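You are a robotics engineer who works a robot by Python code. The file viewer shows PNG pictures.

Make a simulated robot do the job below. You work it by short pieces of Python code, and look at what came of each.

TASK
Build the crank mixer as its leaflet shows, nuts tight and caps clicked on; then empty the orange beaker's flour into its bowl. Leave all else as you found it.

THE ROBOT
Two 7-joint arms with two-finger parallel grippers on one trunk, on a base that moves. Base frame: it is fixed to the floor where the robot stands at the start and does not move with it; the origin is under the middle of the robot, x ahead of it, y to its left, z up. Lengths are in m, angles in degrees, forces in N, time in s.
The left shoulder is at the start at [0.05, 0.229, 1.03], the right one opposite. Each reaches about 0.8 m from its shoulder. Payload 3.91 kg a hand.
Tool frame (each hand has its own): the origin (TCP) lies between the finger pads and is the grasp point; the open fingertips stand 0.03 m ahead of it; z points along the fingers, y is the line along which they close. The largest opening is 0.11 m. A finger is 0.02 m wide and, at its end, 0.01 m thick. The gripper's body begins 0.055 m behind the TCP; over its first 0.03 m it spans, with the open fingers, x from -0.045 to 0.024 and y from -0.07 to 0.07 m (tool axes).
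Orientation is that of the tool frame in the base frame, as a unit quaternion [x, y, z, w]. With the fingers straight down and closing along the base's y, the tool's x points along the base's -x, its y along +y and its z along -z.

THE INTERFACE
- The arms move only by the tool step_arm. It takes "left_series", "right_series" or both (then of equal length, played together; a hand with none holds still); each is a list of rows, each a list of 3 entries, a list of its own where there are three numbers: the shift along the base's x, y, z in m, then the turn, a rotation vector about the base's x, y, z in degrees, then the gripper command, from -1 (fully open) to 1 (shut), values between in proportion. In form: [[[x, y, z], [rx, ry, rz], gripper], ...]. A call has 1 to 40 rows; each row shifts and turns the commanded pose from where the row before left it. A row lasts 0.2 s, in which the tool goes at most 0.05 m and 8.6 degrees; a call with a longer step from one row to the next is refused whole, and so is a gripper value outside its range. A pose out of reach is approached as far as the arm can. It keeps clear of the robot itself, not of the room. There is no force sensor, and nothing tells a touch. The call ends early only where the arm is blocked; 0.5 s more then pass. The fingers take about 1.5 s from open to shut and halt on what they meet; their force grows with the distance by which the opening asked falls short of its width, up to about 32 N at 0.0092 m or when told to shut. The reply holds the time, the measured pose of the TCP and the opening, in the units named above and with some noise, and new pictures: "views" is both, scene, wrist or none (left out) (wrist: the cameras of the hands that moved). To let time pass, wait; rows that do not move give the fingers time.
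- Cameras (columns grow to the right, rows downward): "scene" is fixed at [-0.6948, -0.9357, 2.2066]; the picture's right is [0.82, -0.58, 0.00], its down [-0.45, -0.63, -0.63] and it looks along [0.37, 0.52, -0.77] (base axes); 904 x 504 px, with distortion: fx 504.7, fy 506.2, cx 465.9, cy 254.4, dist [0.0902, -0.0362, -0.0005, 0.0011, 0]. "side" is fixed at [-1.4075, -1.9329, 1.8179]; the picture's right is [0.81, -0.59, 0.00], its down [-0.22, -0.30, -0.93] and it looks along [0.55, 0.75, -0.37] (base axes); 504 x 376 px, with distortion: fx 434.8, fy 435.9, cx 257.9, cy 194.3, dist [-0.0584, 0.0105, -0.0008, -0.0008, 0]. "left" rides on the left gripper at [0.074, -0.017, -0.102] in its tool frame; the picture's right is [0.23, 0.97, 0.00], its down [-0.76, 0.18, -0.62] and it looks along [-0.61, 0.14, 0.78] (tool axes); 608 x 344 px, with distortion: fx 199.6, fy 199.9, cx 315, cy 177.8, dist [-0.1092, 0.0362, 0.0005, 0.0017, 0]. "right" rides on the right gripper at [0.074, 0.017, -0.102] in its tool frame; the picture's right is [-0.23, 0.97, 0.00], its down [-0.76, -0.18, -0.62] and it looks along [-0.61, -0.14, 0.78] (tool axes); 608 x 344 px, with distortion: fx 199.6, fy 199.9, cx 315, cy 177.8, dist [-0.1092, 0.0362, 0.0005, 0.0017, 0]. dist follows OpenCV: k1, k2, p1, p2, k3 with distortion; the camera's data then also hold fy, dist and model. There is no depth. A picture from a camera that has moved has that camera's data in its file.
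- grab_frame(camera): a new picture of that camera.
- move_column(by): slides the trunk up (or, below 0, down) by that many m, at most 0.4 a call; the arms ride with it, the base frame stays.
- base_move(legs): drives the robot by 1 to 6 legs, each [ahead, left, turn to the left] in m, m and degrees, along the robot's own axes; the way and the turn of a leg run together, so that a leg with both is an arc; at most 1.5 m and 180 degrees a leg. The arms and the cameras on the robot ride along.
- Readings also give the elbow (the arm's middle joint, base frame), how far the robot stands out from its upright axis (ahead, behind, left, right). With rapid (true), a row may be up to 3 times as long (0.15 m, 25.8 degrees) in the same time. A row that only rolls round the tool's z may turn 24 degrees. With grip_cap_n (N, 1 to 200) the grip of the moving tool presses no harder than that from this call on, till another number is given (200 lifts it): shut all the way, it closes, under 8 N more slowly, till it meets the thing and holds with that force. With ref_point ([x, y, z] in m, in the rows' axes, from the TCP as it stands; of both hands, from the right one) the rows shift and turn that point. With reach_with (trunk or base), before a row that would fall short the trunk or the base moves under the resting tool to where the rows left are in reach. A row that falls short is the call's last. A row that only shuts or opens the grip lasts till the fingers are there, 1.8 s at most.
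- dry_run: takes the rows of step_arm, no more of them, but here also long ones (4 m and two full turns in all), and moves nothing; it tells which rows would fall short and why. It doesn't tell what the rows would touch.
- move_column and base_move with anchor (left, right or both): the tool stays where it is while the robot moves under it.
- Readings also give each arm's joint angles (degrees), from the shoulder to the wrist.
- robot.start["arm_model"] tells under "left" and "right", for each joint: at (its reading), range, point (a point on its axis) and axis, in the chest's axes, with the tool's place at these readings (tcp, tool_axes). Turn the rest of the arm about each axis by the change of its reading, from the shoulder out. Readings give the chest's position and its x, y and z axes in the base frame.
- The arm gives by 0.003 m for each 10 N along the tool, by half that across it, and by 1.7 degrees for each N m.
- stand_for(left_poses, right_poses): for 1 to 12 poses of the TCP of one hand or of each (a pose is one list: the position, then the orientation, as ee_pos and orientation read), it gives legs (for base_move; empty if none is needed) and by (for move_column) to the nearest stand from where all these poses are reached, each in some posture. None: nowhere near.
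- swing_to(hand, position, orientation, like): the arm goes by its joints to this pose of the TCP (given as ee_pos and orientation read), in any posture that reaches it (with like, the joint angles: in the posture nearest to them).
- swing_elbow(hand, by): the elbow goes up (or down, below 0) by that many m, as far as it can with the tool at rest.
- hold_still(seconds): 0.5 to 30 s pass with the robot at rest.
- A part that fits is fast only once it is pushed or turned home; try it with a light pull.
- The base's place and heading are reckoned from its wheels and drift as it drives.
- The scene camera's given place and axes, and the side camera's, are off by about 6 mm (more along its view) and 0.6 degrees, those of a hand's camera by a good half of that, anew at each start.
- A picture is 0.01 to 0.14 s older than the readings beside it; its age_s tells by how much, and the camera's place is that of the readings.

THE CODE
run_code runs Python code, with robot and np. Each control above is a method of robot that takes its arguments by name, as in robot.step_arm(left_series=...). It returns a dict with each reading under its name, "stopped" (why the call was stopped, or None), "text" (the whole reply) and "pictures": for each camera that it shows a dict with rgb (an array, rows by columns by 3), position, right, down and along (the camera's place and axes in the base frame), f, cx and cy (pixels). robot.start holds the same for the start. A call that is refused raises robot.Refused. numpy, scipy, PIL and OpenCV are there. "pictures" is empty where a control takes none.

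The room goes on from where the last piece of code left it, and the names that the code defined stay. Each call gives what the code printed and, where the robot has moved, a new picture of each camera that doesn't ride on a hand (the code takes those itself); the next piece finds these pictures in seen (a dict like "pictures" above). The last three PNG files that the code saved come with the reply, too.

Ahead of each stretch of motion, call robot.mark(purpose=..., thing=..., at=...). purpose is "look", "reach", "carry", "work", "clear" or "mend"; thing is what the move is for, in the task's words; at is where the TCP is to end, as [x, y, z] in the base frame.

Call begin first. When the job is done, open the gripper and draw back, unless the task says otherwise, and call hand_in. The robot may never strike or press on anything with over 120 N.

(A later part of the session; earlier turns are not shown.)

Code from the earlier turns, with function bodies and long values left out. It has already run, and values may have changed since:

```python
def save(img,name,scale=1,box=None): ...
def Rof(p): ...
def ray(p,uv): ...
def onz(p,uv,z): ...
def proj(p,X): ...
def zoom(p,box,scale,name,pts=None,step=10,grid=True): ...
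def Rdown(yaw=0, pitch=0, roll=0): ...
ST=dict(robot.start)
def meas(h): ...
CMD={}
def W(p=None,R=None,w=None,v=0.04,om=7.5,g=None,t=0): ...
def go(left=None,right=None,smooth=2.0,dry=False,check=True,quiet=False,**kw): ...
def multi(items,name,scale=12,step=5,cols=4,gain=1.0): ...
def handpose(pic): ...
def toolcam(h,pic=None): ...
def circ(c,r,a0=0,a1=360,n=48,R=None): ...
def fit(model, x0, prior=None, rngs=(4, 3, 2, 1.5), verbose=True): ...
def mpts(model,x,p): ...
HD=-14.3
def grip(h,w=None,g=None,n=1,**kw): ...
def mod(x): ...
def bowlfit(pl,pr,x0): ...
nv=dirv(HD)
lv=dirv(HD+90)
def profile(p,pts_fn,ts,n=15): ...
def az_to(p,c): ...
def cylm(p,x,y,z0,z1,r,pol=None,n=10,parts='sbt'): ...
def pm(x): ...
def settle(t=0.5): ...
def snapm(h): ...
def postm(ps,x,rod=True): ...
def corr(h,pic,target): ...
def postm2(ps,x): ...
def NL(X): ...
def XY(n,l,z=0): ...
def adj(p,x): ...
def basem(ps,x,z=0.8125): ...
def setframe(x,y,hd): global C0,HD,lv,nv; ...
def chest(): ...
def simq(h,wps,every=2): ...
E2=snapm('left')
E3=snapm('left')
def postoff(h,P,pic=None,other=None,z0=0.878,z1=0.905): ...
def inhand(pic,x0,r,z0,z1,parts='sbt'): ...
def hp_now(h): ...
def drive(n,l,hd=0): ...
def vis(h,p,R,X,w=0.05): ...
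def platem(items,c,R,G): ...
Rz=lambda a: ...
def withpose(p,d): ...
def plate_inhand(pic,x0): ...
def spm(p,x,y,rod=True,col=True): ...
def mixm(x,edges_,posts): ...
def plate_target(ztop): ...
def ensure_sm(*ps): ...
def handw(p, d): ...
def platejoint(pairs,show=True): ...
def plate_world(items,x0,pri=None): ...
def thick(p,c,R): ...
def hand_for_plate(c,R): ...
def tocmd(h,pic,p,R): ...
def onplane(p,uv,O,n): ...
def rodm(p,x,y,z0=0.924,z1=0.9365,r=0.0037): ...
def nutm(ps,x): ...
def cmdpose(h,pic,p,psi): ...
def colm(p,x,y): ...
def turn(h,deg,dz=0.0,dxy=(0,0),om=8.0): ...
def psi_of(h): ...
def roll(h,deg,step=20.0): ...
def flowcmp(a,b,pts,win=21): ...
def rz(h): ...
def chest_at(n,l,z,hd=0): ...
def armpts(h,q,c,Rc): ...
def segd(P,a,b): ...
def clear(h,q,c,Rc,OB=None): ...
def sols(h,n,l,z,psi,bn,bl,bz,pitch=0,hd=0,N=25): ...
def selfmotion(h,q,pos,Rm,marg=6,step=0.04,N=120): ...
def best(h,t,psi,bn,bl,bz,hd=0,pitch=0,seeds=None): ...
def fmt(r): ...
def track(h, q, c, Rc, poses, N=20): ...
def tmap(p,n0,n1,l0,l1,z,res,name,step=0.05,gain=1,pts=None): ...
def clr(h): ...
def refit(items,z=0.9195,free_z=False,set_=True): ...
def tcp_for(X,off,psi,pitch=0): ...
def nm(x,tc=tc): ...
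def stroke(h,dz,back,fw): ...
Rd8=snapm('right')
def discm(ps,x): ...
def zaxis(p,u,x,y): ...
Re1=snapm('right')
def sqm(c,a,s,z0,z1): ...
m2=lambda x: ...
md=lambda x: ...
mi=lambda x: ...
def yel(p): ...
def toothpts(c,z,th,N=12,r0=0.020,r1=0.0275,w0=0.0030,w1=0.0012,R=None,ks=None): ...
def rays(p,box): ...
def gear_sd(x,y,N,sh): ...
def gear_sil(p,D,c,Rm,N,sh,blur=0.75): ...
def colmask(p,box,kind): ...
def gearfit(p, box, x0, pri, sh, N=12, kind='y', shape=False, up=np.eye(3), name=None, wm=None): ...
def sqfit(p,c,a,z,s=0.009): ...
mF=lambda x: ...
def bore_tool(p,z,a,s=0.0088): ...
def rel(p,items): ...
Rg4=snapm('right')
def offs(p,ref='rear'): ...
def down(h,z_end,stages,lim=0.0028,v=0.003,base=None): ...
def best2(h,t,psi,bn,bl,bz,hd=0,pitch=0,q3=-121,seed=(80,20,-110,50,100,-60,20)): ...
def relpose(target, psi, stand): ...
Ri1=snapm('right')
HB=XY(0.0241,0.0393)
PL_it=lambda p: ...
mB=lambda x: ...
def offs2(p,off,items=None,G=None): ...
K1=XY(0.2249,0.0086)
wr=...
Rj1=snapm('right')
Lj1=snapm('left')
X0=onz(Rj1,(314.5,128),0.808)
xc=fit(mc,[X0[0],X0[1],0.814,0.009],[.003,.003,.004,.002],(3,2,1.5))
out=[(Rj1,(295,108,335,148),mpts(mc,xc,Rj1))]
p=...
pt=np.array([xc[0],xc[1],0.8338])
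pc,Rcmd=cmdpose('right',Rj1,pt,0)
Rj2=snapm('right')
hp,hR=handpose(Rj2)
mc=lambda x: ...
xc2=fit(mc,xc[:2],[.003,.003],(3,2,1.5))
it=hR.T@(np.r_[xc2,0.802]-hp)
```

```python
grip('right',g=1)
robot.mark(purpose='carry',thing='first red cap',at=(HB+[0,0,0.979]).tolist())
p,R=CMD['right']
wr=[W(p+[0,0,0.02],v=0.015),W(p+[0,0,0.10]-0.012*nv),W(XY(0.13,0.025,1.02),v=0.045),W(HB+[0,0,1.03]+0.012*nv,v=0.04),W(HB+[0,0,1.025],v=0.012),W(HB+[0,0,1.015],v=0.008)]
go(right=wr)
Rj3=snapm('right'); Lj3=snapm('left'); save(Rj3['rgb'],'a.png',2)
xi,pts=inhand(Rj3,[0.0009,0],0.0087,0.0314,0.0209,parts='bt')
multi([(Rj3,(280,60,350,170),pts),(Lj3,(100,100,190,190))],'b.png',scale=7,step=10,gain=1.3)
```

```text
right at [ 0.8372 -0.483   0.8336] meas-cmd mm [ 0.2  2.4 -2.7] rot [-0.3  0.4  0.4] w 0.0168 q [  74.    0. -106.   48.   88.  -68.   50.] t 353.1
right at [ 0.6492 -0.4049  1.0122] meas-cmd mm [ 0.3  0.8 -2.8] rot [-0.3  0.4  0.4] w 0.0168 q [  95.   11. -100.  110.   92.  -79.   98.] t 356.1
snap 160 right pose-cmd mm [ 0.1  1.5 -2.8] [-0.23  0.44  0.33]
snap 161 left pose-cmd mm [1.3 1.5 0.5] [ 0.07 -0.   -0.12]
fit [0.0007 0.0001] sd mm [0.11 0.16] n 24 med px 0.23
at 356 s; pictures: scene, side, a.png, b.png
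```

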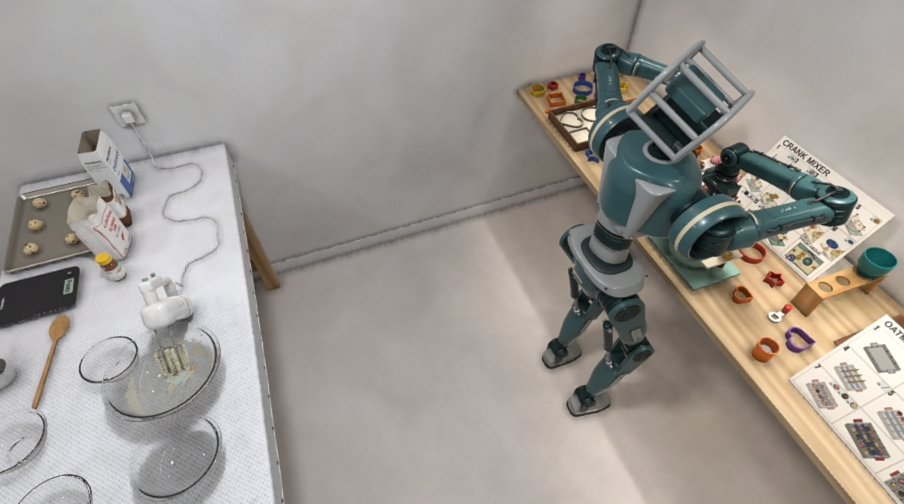

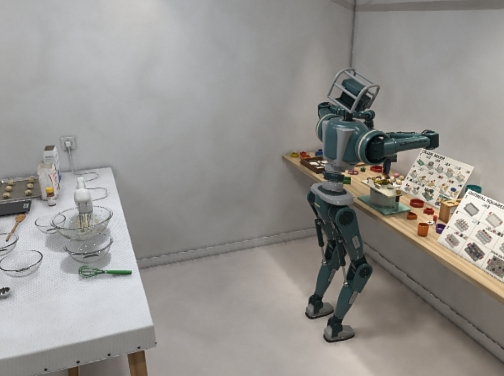

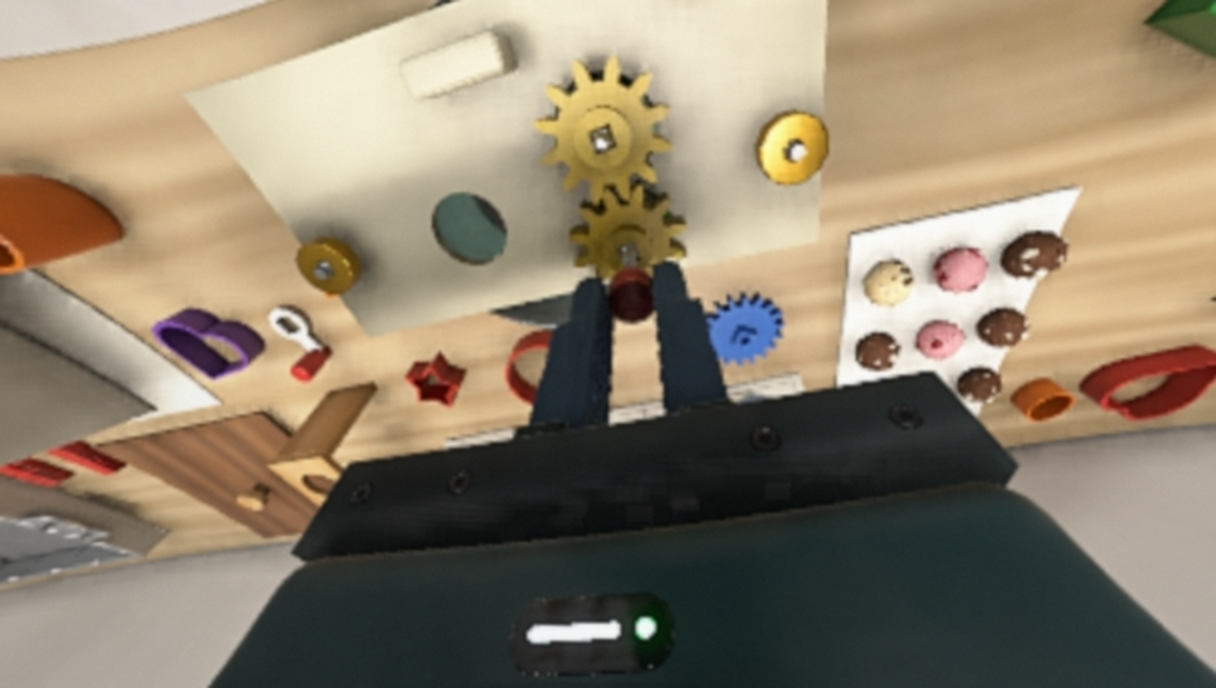

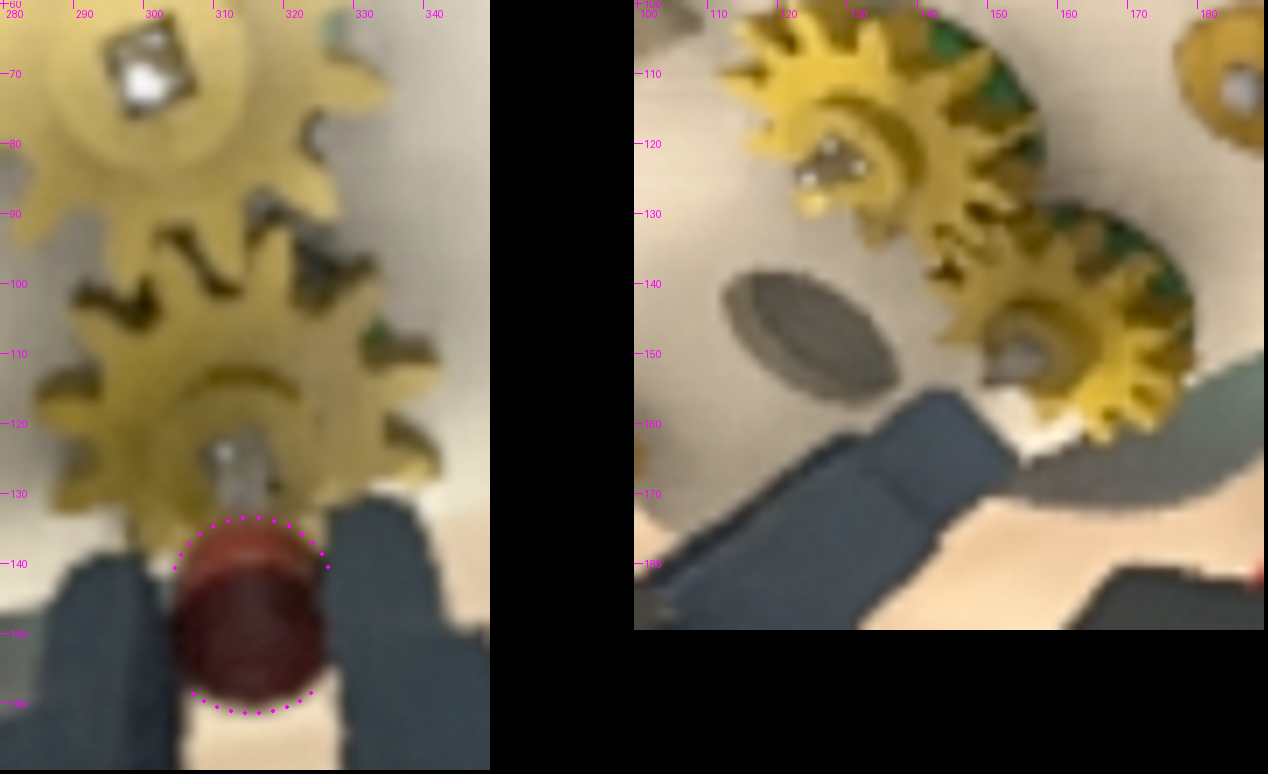

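```python
def toplate(p,items):
    xr,_=refit([(p,)+tuple(i) for i in items],free_z=True,set_=False); R_=Rz(xr[2]).T; q=dict(p); o=np.r_[xr[:2],xr[3]]
    q['position']=R_@(np.array(p['position'])-o)
    for k in('right','down','along'): q[k]=R_@np.array(p[k])
    q['plate']=xr; return q
IT_R=[('F',0.03,0.45),('R',0.03,0.35),('R',0.85,0.97),('L',0.1,0.5),('L',0.85,0.97),('B',0.03,0.25),('B',0.8,0.97),('hop',)]
Pj3=toplate(Rj3,IT_R)
Pi1=toplate(Ri1,[('F',0.03,0.2),('R',),('L',0.6,0.97),('B',0.03,0.45),('B',0.8,0.97),('hop',)])
Pg4=toplate(Rg4,[('F',0.03,0.45),('R',0.03,0.35),('R',0.85,0.97),('L',0.4,0.5),('L',0.85,0.97),('B',0.03,0.25),('B',0.8,0.97),('hop',)])
PLj=toplate(Lj1,[('F',),('L',),('R',),('hop',),('B',0.03,0.45),('B',0.85,0.97)])
T1=np.array([0.0241,0.0393,0.0385]); T2=np.array([-0.024,0.0393,0.0385])
out=[]
for P in(Pj3,Pi1,PLj):
    for T in(T1,T2):
        u=proj(P,T).ravel().round().astype(int); out.append((P,(u[0]-13,max(0,u[1]-15),u[0]+13,u[1]+11),np.vstack([proj(P,circ(T,0.0028,0,360,10)),proj(P,circ(T-[0,0,0.0095],0.0118,0,360,20))])))
multi(out,'a.png',scale=16,cols=3,gain=1.2)
```

```text
fit [  0.6157  -0.4376 -13.5829   0.9184] sd mm [ 0.05  0.05 32.53  0.07] n 224 med px 0.13
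shift NL mm [-0.7  0.5] hd 0.06 z 0.9184
fit [  0.6162  -0.4382 -13.6404   0.918 ] sd mm [ 0.08  0.09 43.12  0.21] n 161 med px 0.13
shift NL mm [ 0. -0.] hd -0.0 z 0.918
fit [  0.6102  -0.4374 -14.0725   0.9182] sd mm [ 0.06  0.05 37.11  0.07] n 210 med px 0.13
shift NL mm [-6.1 -0.6] hd -0.43 z 0.9182
fit [  0.6166  -0.4388 -13.4501   0.9181] sd mm [ 0.1   0.24 48.45  0.22] n 160 med px 0.12
shift NL mm [ 0.6 -0.5] hd 0.19 z 0.9181
at 356 s; pictures: a.png
```

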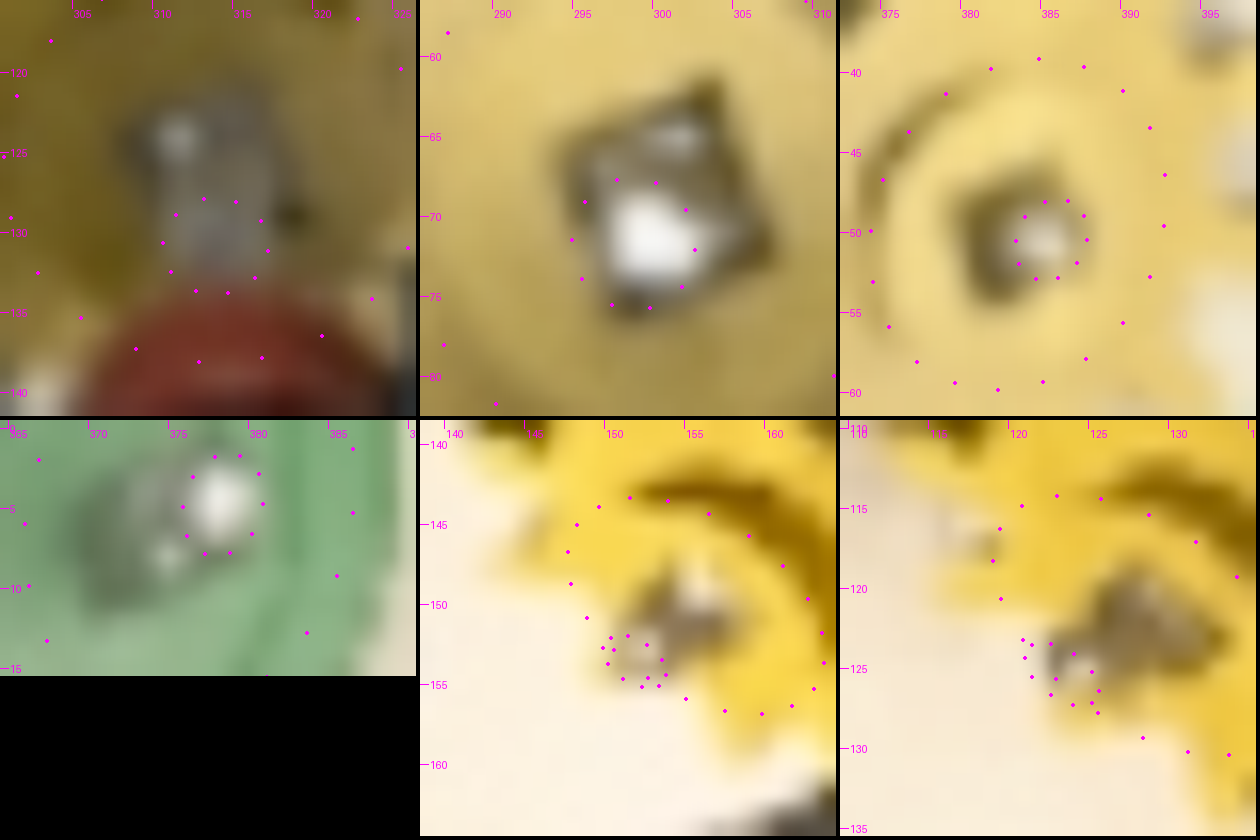

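```python
GO=np.array([0.0007,0.0001,0.0314]); offB=np.array([0.0241,0.0393,0])
xr=Pj3['plate']; SB=np.r_[xr[:2],0]+Rz(xr[2])@offB
pt=tcp_for(SB+[0,0,0.9595],GO,0); pc,Rcmd=cmdpose('right',Rj3,pt,0)
go(right=[W(pc+[0,0,0.008],Rcmd,v=0.006),W(pc,v=0.004)],smooth=1.5)
Rj4=snapm('right'); d=offs2(Rj4,offB,[(Rj4,)+i for i in IT_R])
```

```text
right at [ 0.6503 -0.4073  0.9923] meas-cmd mm [ 1.4 -0.5 -1.4] rot [-0.4  0.8 -0. ] w 0.0168 q [  93.   11. -102.  110.   89.  -78.   98.] t 357.4
snap 162 right pose-cmd mm [ 1.  -0.5 -2.1] [-0.36  0.81 -0.04]
fit [  0.6161  -0.4384 -13.598    0.9188] sd mm [ 0.05  0.05 30.23  0.06] n 221 med px 0.13
shift NL mm [-0.  -0.2] hd 0.04 z 0.9188
part-target mm n,l 0.5 -1.1 z 0.9602
at 357 s; pictures: scene, side
```

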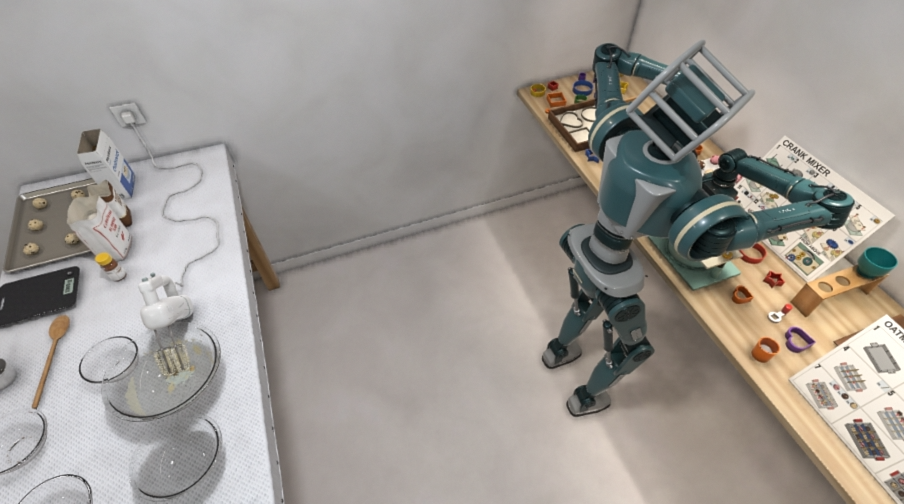

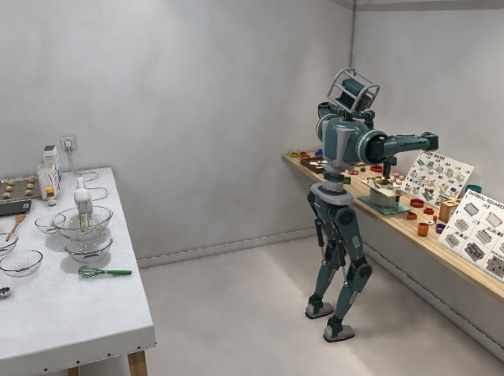

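```python
p,R=CMD['right']
go(right=[W(p-0.0005*nv+0.0008*lv+[0,0,-0.0025],t=2)],smooth=1)
Rj5=snapm('right'); d=offs2(Rj5,offB,[(Rj5,)+i for i in IT_R])
```

```text
right at [ 0.6494 -0.4072  0.9918] meas-cmd mm [ 0.8 -1.3  0.6] rot [-0.4  0.6 -0.2] w 0.0168 q [  93.   11. -102.  109.   89.  -78.   98.] t 358.2
snap 163 right pose-cmd mm [ 0.9 -0.7  0. ] [-0.41  0.63 -0.1 ]
fit [  0.616   -0.4383 -13.619    0.9186] sd mm [ 0.05  0.05 30.12  0.06] n 222 med px 0.13
shift NL mm [-0.2 -0.2] hd 0.02 z 0.9186
part-target mm n,l 0.2 -0.6 z 0.9598
at 358 s; pictures: scene, side
```

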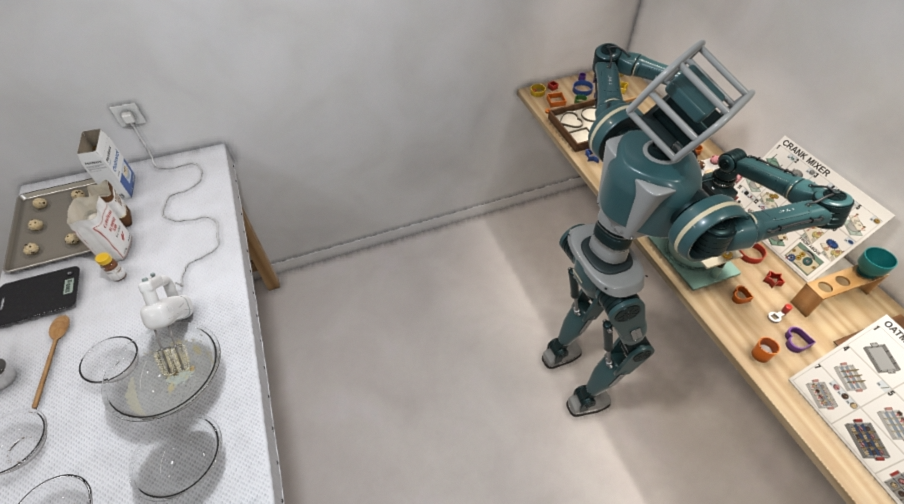

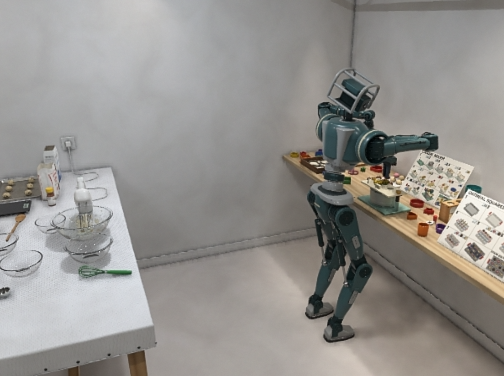

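```python
p,R=CMD['right']
go(right=[W(p+0.0005*lv+[0,0,-0.002],t=1),W(p+0.0005*lv+[0,0,-0.008],v=0.002)],smooth=1)
Rj6=snapm('right'); d=offs2(Rj6,offB,[(Rj6,)+i for i in IT_R])
xi,pts=inhand(Rj6,[0.0007,0],0.0087,0.0314,0.0209,parts='bt')
multi([(Rj5,(285,110,345,170)),(Rj6,(285,110,345,170),pts)],'b.png',scale=10,step=10,gain=1.6)
```

```text
right at [ 0.6489 -0.4055  0.9823] meas-cmd mm [ 0.2 -0.1 -0.9] rot [-0.3  0.7 -0. ] w 0.0168 q [  92.   11. -103.  109.   88.  -78.   98.] t 359.5
snap 164 right pose-cmd mm [ 0.8  0.7 -0.2] [-0.29  0.71 -0.03]
fit [  0.6162  -0.438  -13.6918   0.9187] sd mm [ 0.04  0.05 29.64  0.06] n 219 med px 0.13
shift NL mm [-0.   0.3] hd -0.05 z 0.9187
part-target mm n,l -0.5 0.9 z 0.9516
fit [ 0.0013 -0.    ] sd mm [0.12 0.18] n 23 med px 0.24
at 359 s; pictures: scene, side, b.png
```

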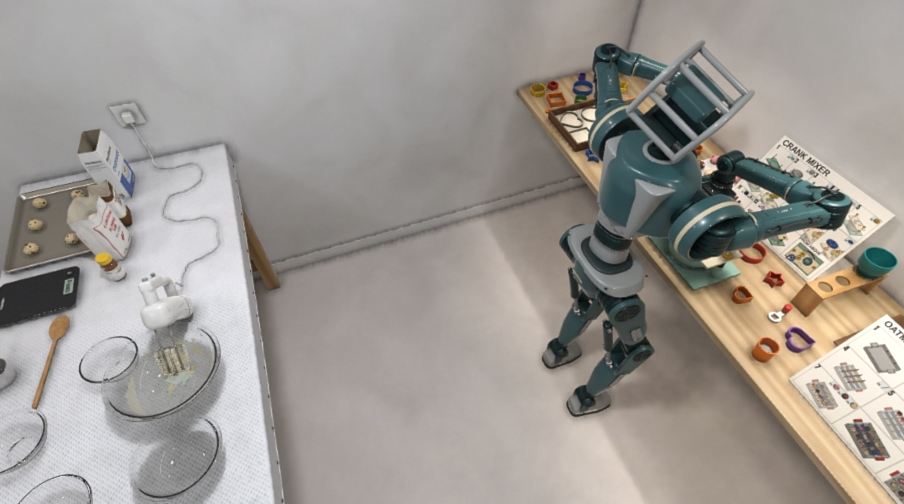

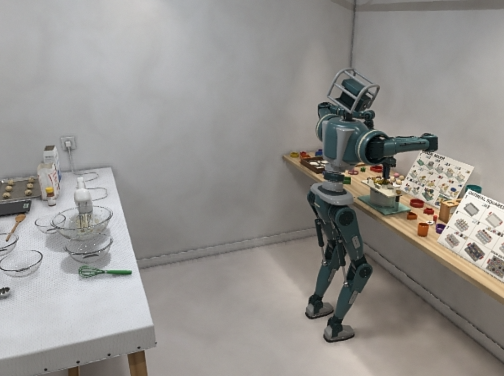

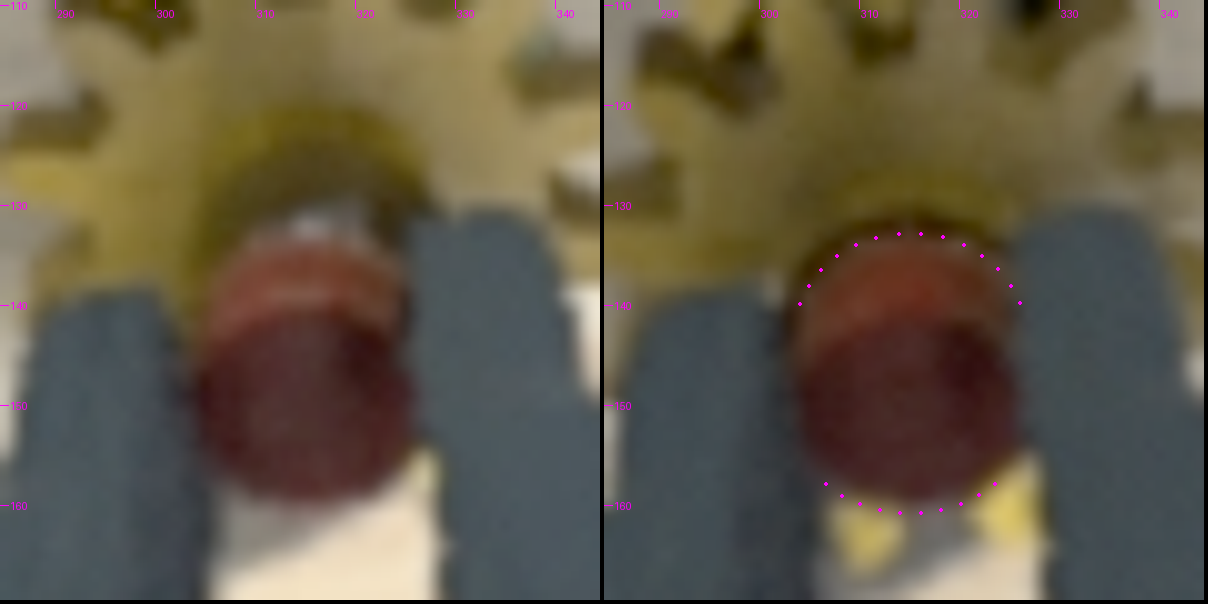

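```python
robot.mark(purpose='work',thing='first red cap',at=(HB+[0,0,0.978]).tolist())
def press(h,total,step=0.003,maxlag=0.009,base=0.0):
    log=[]
    for k in range(int(round(total/step))):
        p,R=CMD[h]; go(**{h:[W(p+[0,0,-step],t=1)]},smooth=0.2,quiet=True,check=False)
        z=meas(h)[0][2]; lag=z-CMD[h][0][2]-base; log.append((z,lag)); print('z %.4f lag %.1f mm  w %.4f'%(z,lag*1000,ST[h+'_grip_width']))
        if lag>maxlag: break
    return log
log=press('right',0.012,0.003,0.0075,base=-0.0005)
Rj7=snapm('right'); d=offs2(Rj7,offB,[(Rj7,)+i for i in IT_R])
xi,pts=inhand(Rj7,[0.0007,0],0.0087,0.0314,0.0209,parts='bt')
multi([(Rj6,(285,110,345,170)),(Rj7,(285,110,345,170),pts)],'b.png',scale=10,step=10,gain=1.6)
```

```text
z 0.9820 lag 2.3 mm  w 0.0168
z 0.9829 lag 6.2 mm  w 0.0168
z 0.9829 lag 9.2 mm  w 0.0168
snap 165 right pose-cmd mm [-0.3  1.   8. ] [-0.23  0.36 -0.01]
fit [  0.6157  -0.4378 -13.7292   0.9184] sd mm [ 0.04  0.05 29.08  0.06] n 223 med px 0.13
shift NL mm [-0.6  0.3] hd -0.09 z 0.9184
part-target mm n,l -1.0 1.0 z 0.9508
fit [0.0013 0.0002] sd mm [0.11 0.16] n 23 med px 0.19
at 361 s; pictures: scene, side, b.png
```

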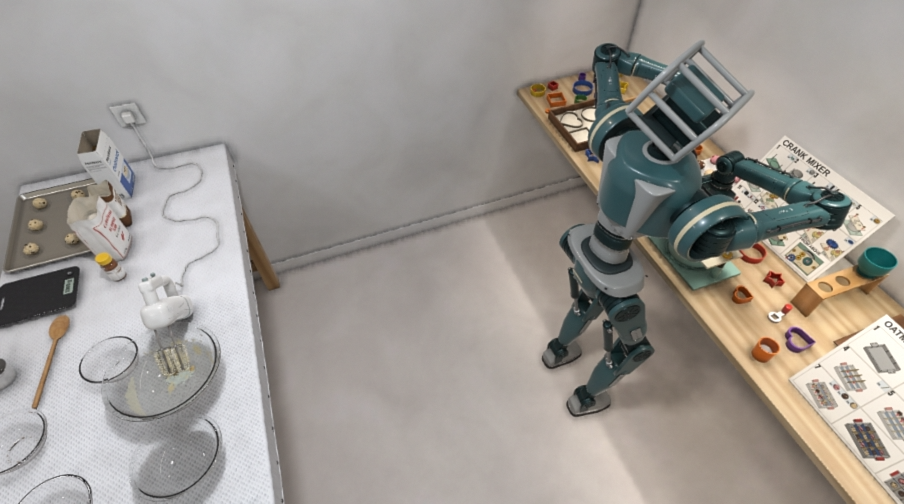

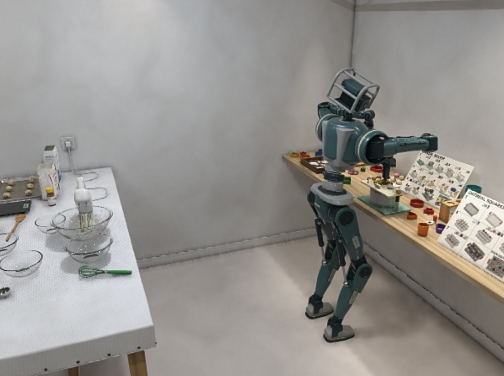

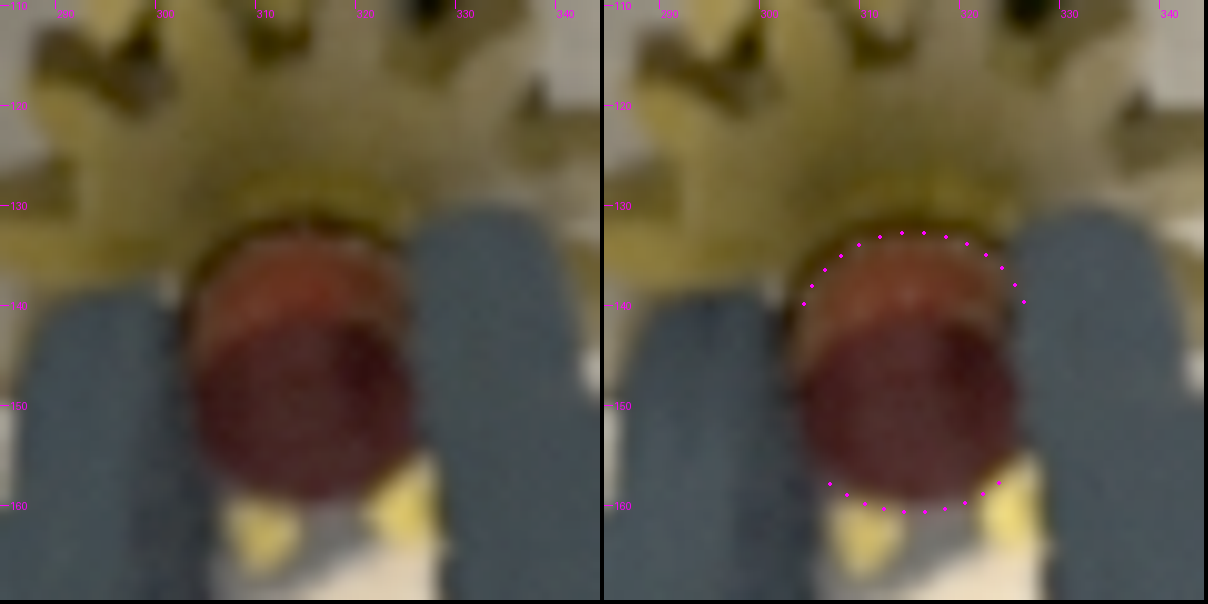

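```python
p,R=CMD['right']
go(right=[W(np.r_[p[:2],0.989],v=0.005)],smooth=1)
Rj8=snapm('right'); d=offs2(Rj8,offB,[(Rj8,)+i for i in IT_R]); Lj8=snapm('left')
multi([(Rj7,(275,80,355,170)),(Rj8,(275,80,355,170)),(Lj3,(115,105,195,185)),(Lj8,(115,105,195,185))],'b.png',scale=7,step=10,gain=1.5,cols=2)
```

```text
right at [ 0.6485 -0.4043  0.9866] meas-cmd mm [-0.2  1.1 -2.4] rot [-0.5  0.7  0.1] w 0.0168 q [  92.   10. -102.  109.   88.  -78.   98.] t 363.1
snap 166 right pose-cmd mm [ 0.4  1.5 -2.9] [-0.44  0.76 -0.03]
fit [  0.6159  -0.4382 -13.6853   0.9184] sd mm [ 0.05  0.05 29.9   0.06] n 222 med px 0.13
shift NL mm [-0.3 -0. ] hd -0.05 z 0.9184
part-target mm n,l -0.8 1.8 z 0.9547
snap 167 left pose-cmd mm [0.6 1.3 0.9] [ 0.07 -0.01 -0.12]
at 363 s; pictures: scene, side, b.png
```

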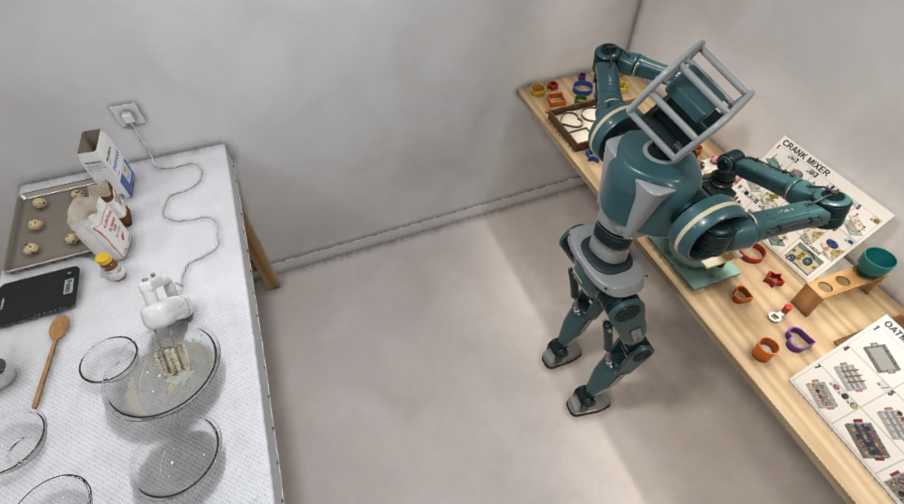

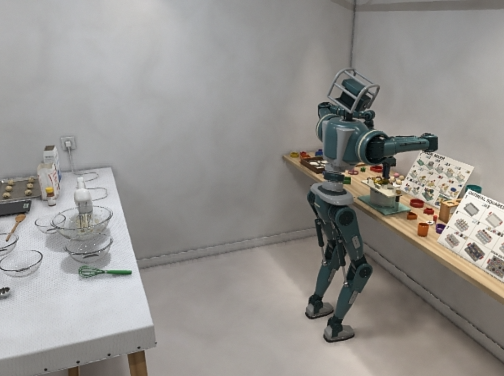

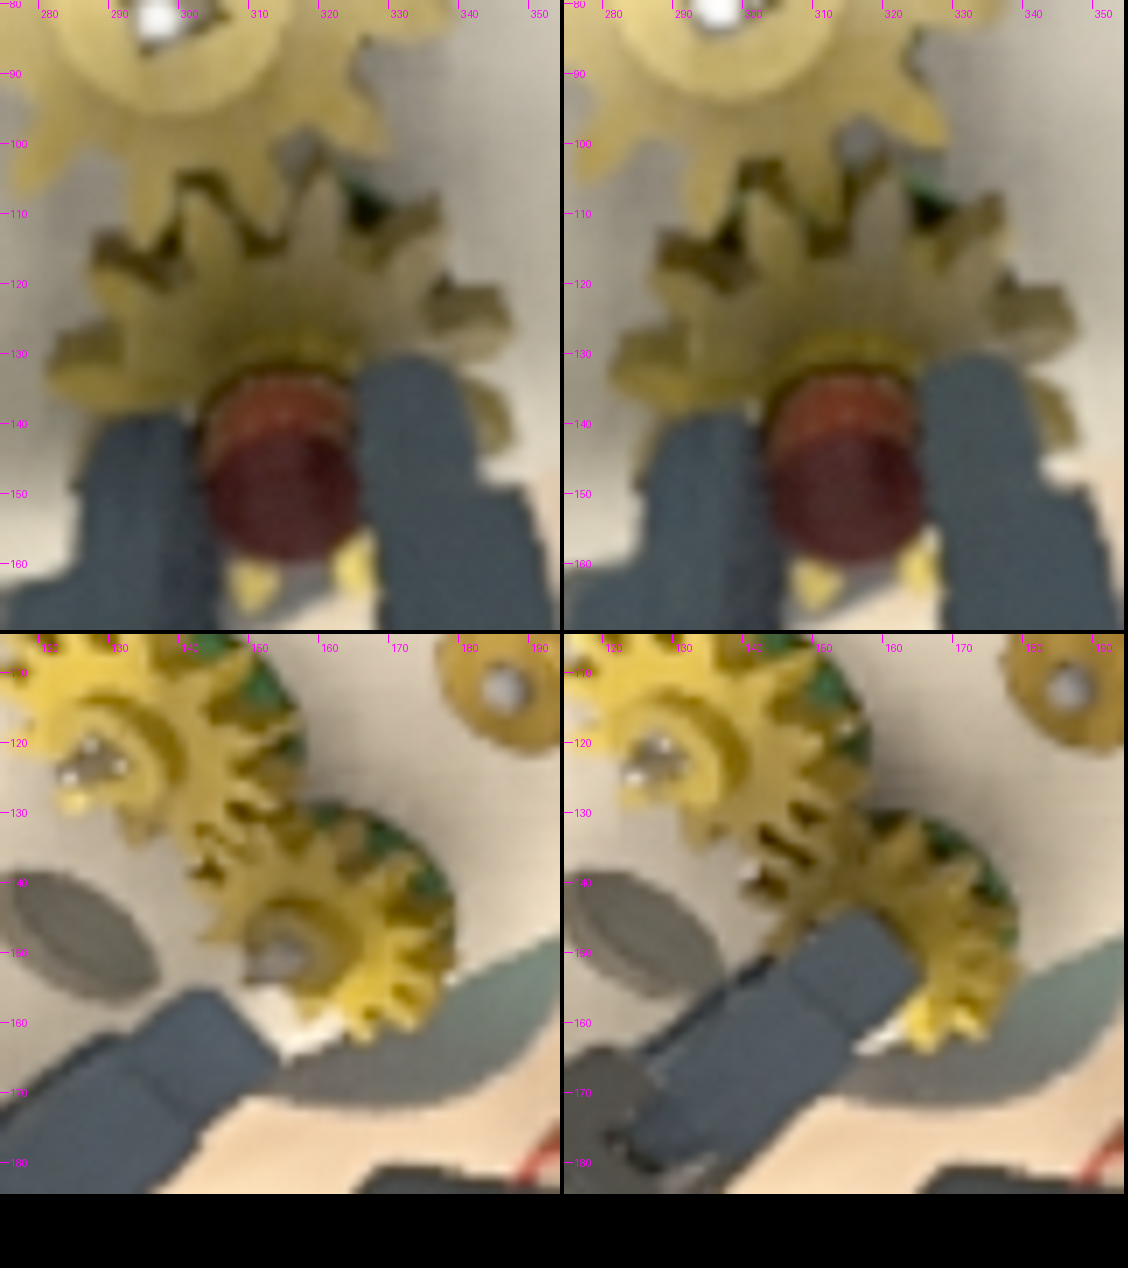

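```python
p,R=CMD['right']
go(right=[W(np.r_[p[:2],0.9805]-0.0006*lv,v=0.005)],smooth=1)
pics={k:v for k,v in globals().items() if isinstance(v,dict) and 'rgb' in v and 'hand' in v}
def views(T,dmax=0.45):
    L=[]
    for k,v in pics.items():
        try:
            u=proj(v,T).ravel(); d=T-np.array(v['position']); c=d@Rof(v)
            if c[2]>0 and 10<u[0]<598 and 10<u[1]<260 and np.linalg.norm(d)<dmax: L.append((float(round(np.linalg.norm(d),2)),k,u.round().astype(int).tolist(),round(np.degrees(np.arccos(-d[2]/np.linalg.norm(d))))))
        except Exception as e: pass
    return sorted(L)
print(views(XY(-0.065,1.107,0.81))); print(views(XY(-0.074,0.945,0.81))); print(views(XY(0.409,0.67,0.81),0.6)); print(views(XY(0.158,0.566,0.81))[:8])
```

```text
right at [ 0.6476 -0.4043  0.9822] meas-cmd mm [-0.9  1.7  1.7] rot [-0.3  0.6  0.1] w 0.0168 q [  92.   10. -103.  109.   88.  -78.   98.] t 363.9
[(0.21, 'E3', [315, 207], 47), (0.28, 'E2', [304, 162], 34)]
[(0.15, 'E3', [344, 16], 7), (0.24, 'E2', [345, 29], 7)]
[(0.34, 'F2', [227, 132], 34), (0.55, 'F5', [113, 147], 53)]
[(0.38, 'F5', [237, 121], 30), (0.4, 'C1', [307, 248], 58), (0.41, 'F1', [404, 160], 41)]
at 364 s; pictures: scene, side
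```

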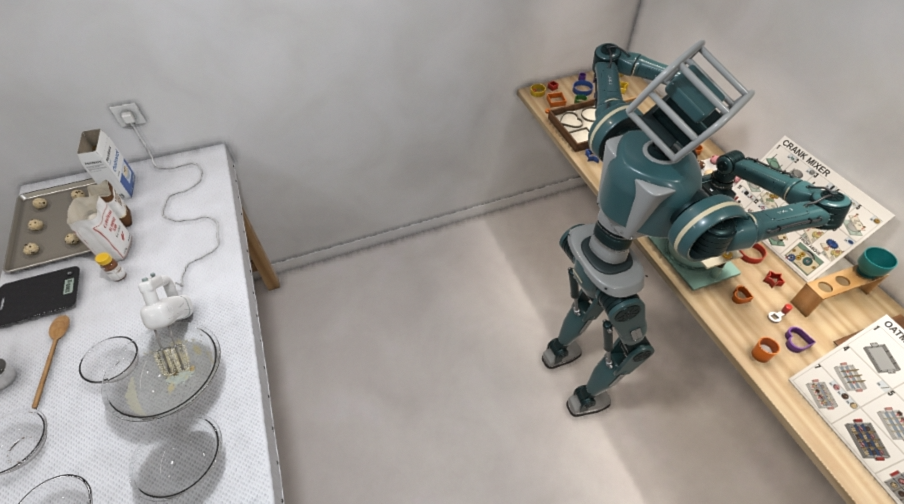

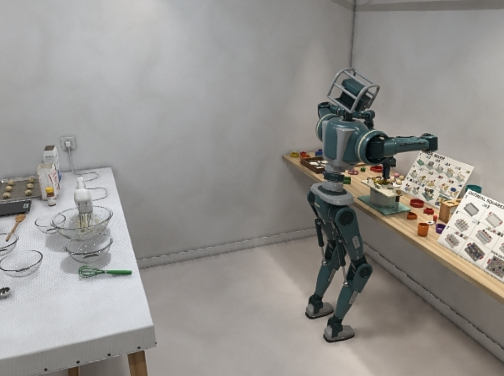

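```python
save(E2['rgb'],'a.png',2); save(E3['rgb'],'b.png',2)
tmap(E2,-0.14,0.06,0.86,1.19,0.81,0.0003,'c.png',step=0.02)
print(NL(np.array(E2['position'])),NL(np.array(E3['position'])))
```

```text
[-0.0437  0.9498  1.0432] [-0.0565  0.9513  0.9553]
at 364 s; pictures: a.png, b.png, c.png
```

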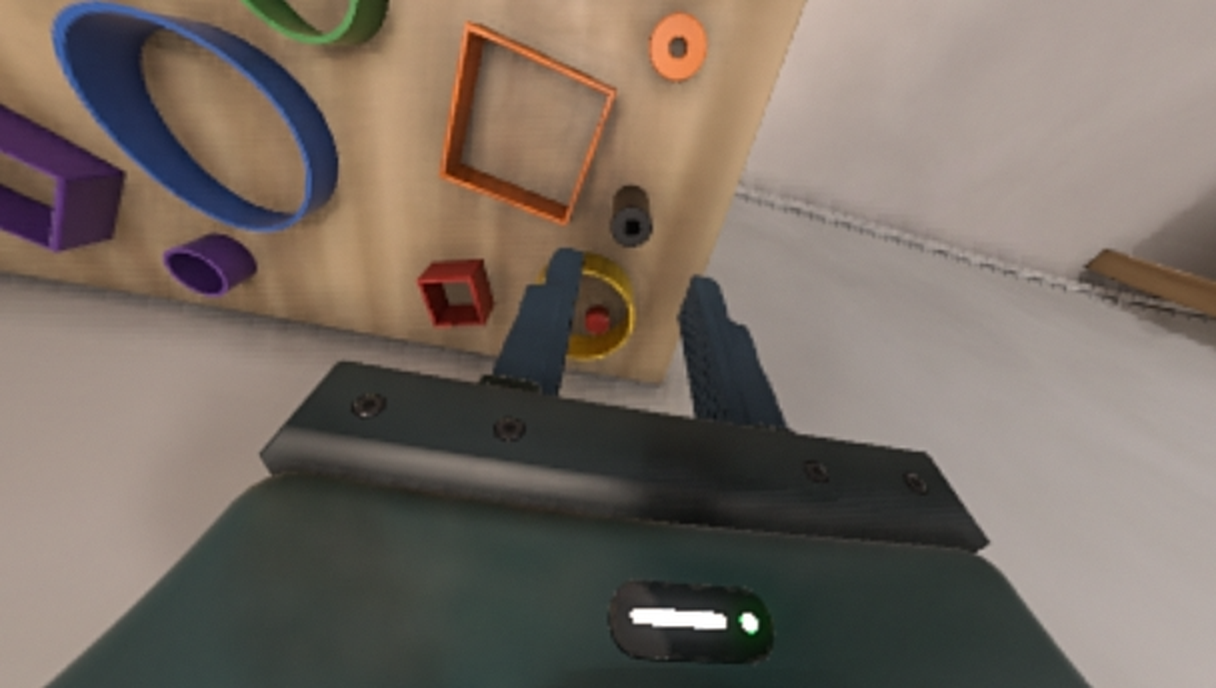

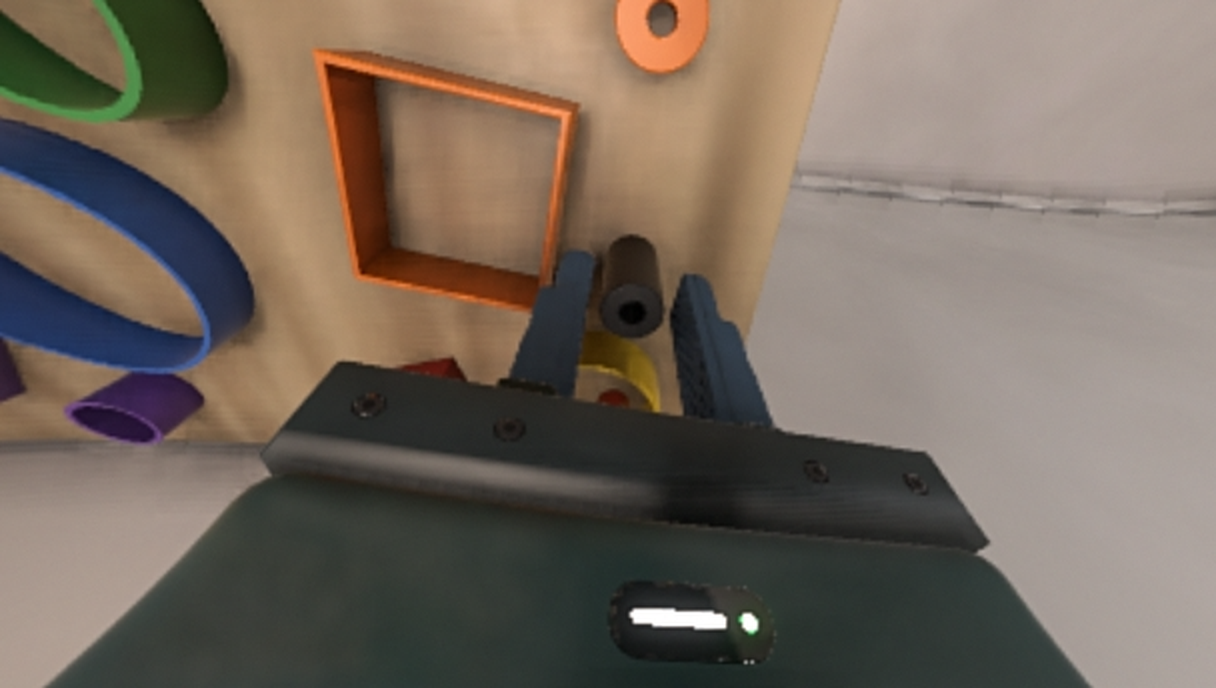

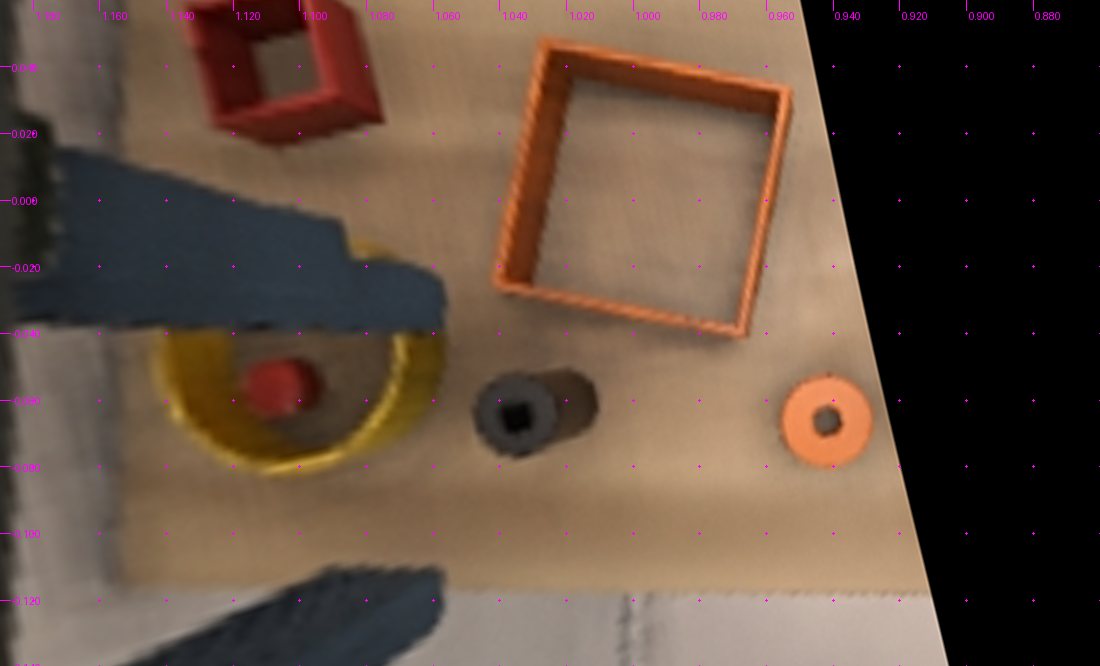

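```python
stand=(-0.36,0.56,47); c,Rc=chest_at(stand[0],stand[1],1.229,stand[2])
def at_stand(X,R):
    b=ST['robot x, y, heading']; B0=np.r_[b[:2],0]; Bs=XY(stand[0],stand[1]); Bs[2]=0
    Rr=Rz((HD+stand[2])-b[2]); return Bs+Rr@(np.array(X)-B0),Rr@R
pl_,Rl_=relpose(XY(-0.205,0.985,1.06),90,stand); pr_,Rr_=relpose(XY(-0.06,0.84,1.03),90,stand); print(NL(pl_),NL(pr_))
c0_,Rc0=chest()
ql=track('left',np.array(ST['left_joint angles']),c0_,Rc0,[(pl_,Rl_)])[-1]; qr=track('right',np.array(ST['right_joint angles']),c0_,Rc0,[(pr_,Rr_)])[-1]
for qq in track('left',ql,c,Rc,[(XY(-0.09,1.06,1.0),Rdown(HD+92,12)),(XY(-0.06,1.09,0.9),Rdown(HD+92,12)),(XY(-0.065,1.10,0.835),Rdown(HD+92,12))]):
    P=armpts('left',qq,c,Rc)[0]; print('L',qq.round(),'elbow',NL(P[3]).round(2),'wrist',NL(P[5]).round(2))
for qq in track('right',qr,c,Rc,[(XY(-0.074,0.945,0.9),Rdown(HD+90)),(XY(-0.074,0.945,0.835),Rdown(HD+90))]):
    P=armpts('right',qq,c,Rc)[0]; print('R',qq.round(),'elbow',NL(P[3]).round(2))
tc=toolcam('right',Rj7)
def onx(p,u,x):
    o=np.array(p['position']); d=ray(p,u); d=d[1] if isinstance(d,tuple) else d; return o+d*(x-o[0])/d[0]
for u in[(339,131),(343,147),(350,149),(363,200),(325,132),(329,165),(288,141),(285,162),(279,165)]: print(u,(onx(tc,u,0.01)*1000).round(1))
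```

```text
[0.1084 0.1905 1.06  ] [ 0.0988 -0.0144  1.03  ]
L [ 111.   44. -112.  112.  -79.   78.  -73.] elbow [-0.49  1.05  1.31] wrist [-0.2   0.99  1.25]
L [ 102.   23. -116.   82.  -88.   73.  -77.] elbow [-0.37  1.04  1.28] wrist [-0.09  1.02  1.19]
L [  88.   15. -118.   61.  -90.   65.  -85.] elbow [-0.33  1.02  1.21] wrist [-0.06  1.05  1.09]
L [  80.   11. -119.   51.  -91.   60.  -89.] elbow [-0.32  1.    1.17] wrist [-0.06  1.06  1.02]
R [ 96.  21. -99. 103.  94. -82.  39.] elbow [0.11 0.6  1.26]
R [  82.   -0. -105.   67.   88.  -73.   26.] elbow [0.03 0.68 1.18]
R [  75.   -3. -108.   59.   85.  -68.   23.] elbow [0.02 0.68 1.14]
(339, 131) [10.  19.  25.9]
(343, 147) [10.  19.2  3.7]
(350, 149) [10. 23. -0.]
(363, 200) [ 10.   22.7 -42. ]
(325, 132) [10.   9.2 28.9]
(329, 165) [ 10.    9.7 -12.1]
(288, 141) [ 10.  -18.2  27.3]
(285, 162) [ 10.  -17.1  -0.1]
(279, 165) [ 10.  -20.7  -2.2]
at 364 s; pictures: none, as the robot has not moved
```

```python
robot.mark(purpose='reach',thing='orange washer and second red cap',at=XY(-0.074,0.945,0.835).tolist())
p,R=CMD['right']; pL,RL=CMD['left']
go(right=[W(p+[0,0,0.001],w=0.03,t=2),W(p+[0,0,0.02],v=0.015),W(p+[0,0,0.05],v=0.03),W(pr_,Rr_,w=0.04)],
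   left=[W(pl_,Rl_,w=0.026)])
Lk0=snapm('left'); Rk0=snapm('right'); save(Lk0['rgb'],'a.png',2); save(Rk0['rgb'],'b.png',2)
print(NL(at_stand(np.array(ST['left_elbow']),np.eye(3))[0]))
```

```text
left at [ 0.7666 -0.2754  1.0589] meas-cmd mm [ 0.2  3.3 -1.1] rot [ 0.2 -0.2  0.1] w 0.0259 q [ 111.   45. -111.  113.  -79.   79.  -73.] t 367.2
right at [ 0.7092 -0.475   1.0265] meas-cmd mm [ 0.3  0.5 -3.5] rot [-0.5 -0.   0. ] w 0.0401 q [ 96.  20. -99. 102.  94. -82.  39.] t 367.2
snap 168 left pose-cmd mm [ 0.7  2.1 -0.6] [ 0.18 -0.1   0.08]
snap 169 right pose-cmd mm [ 0.6  1.3 -3.6] [-0.49  0.04 -0.02]
[-0.4956  1.054   1.3053]
at 367 s; pictures: scene, side, a.png, b.png
```

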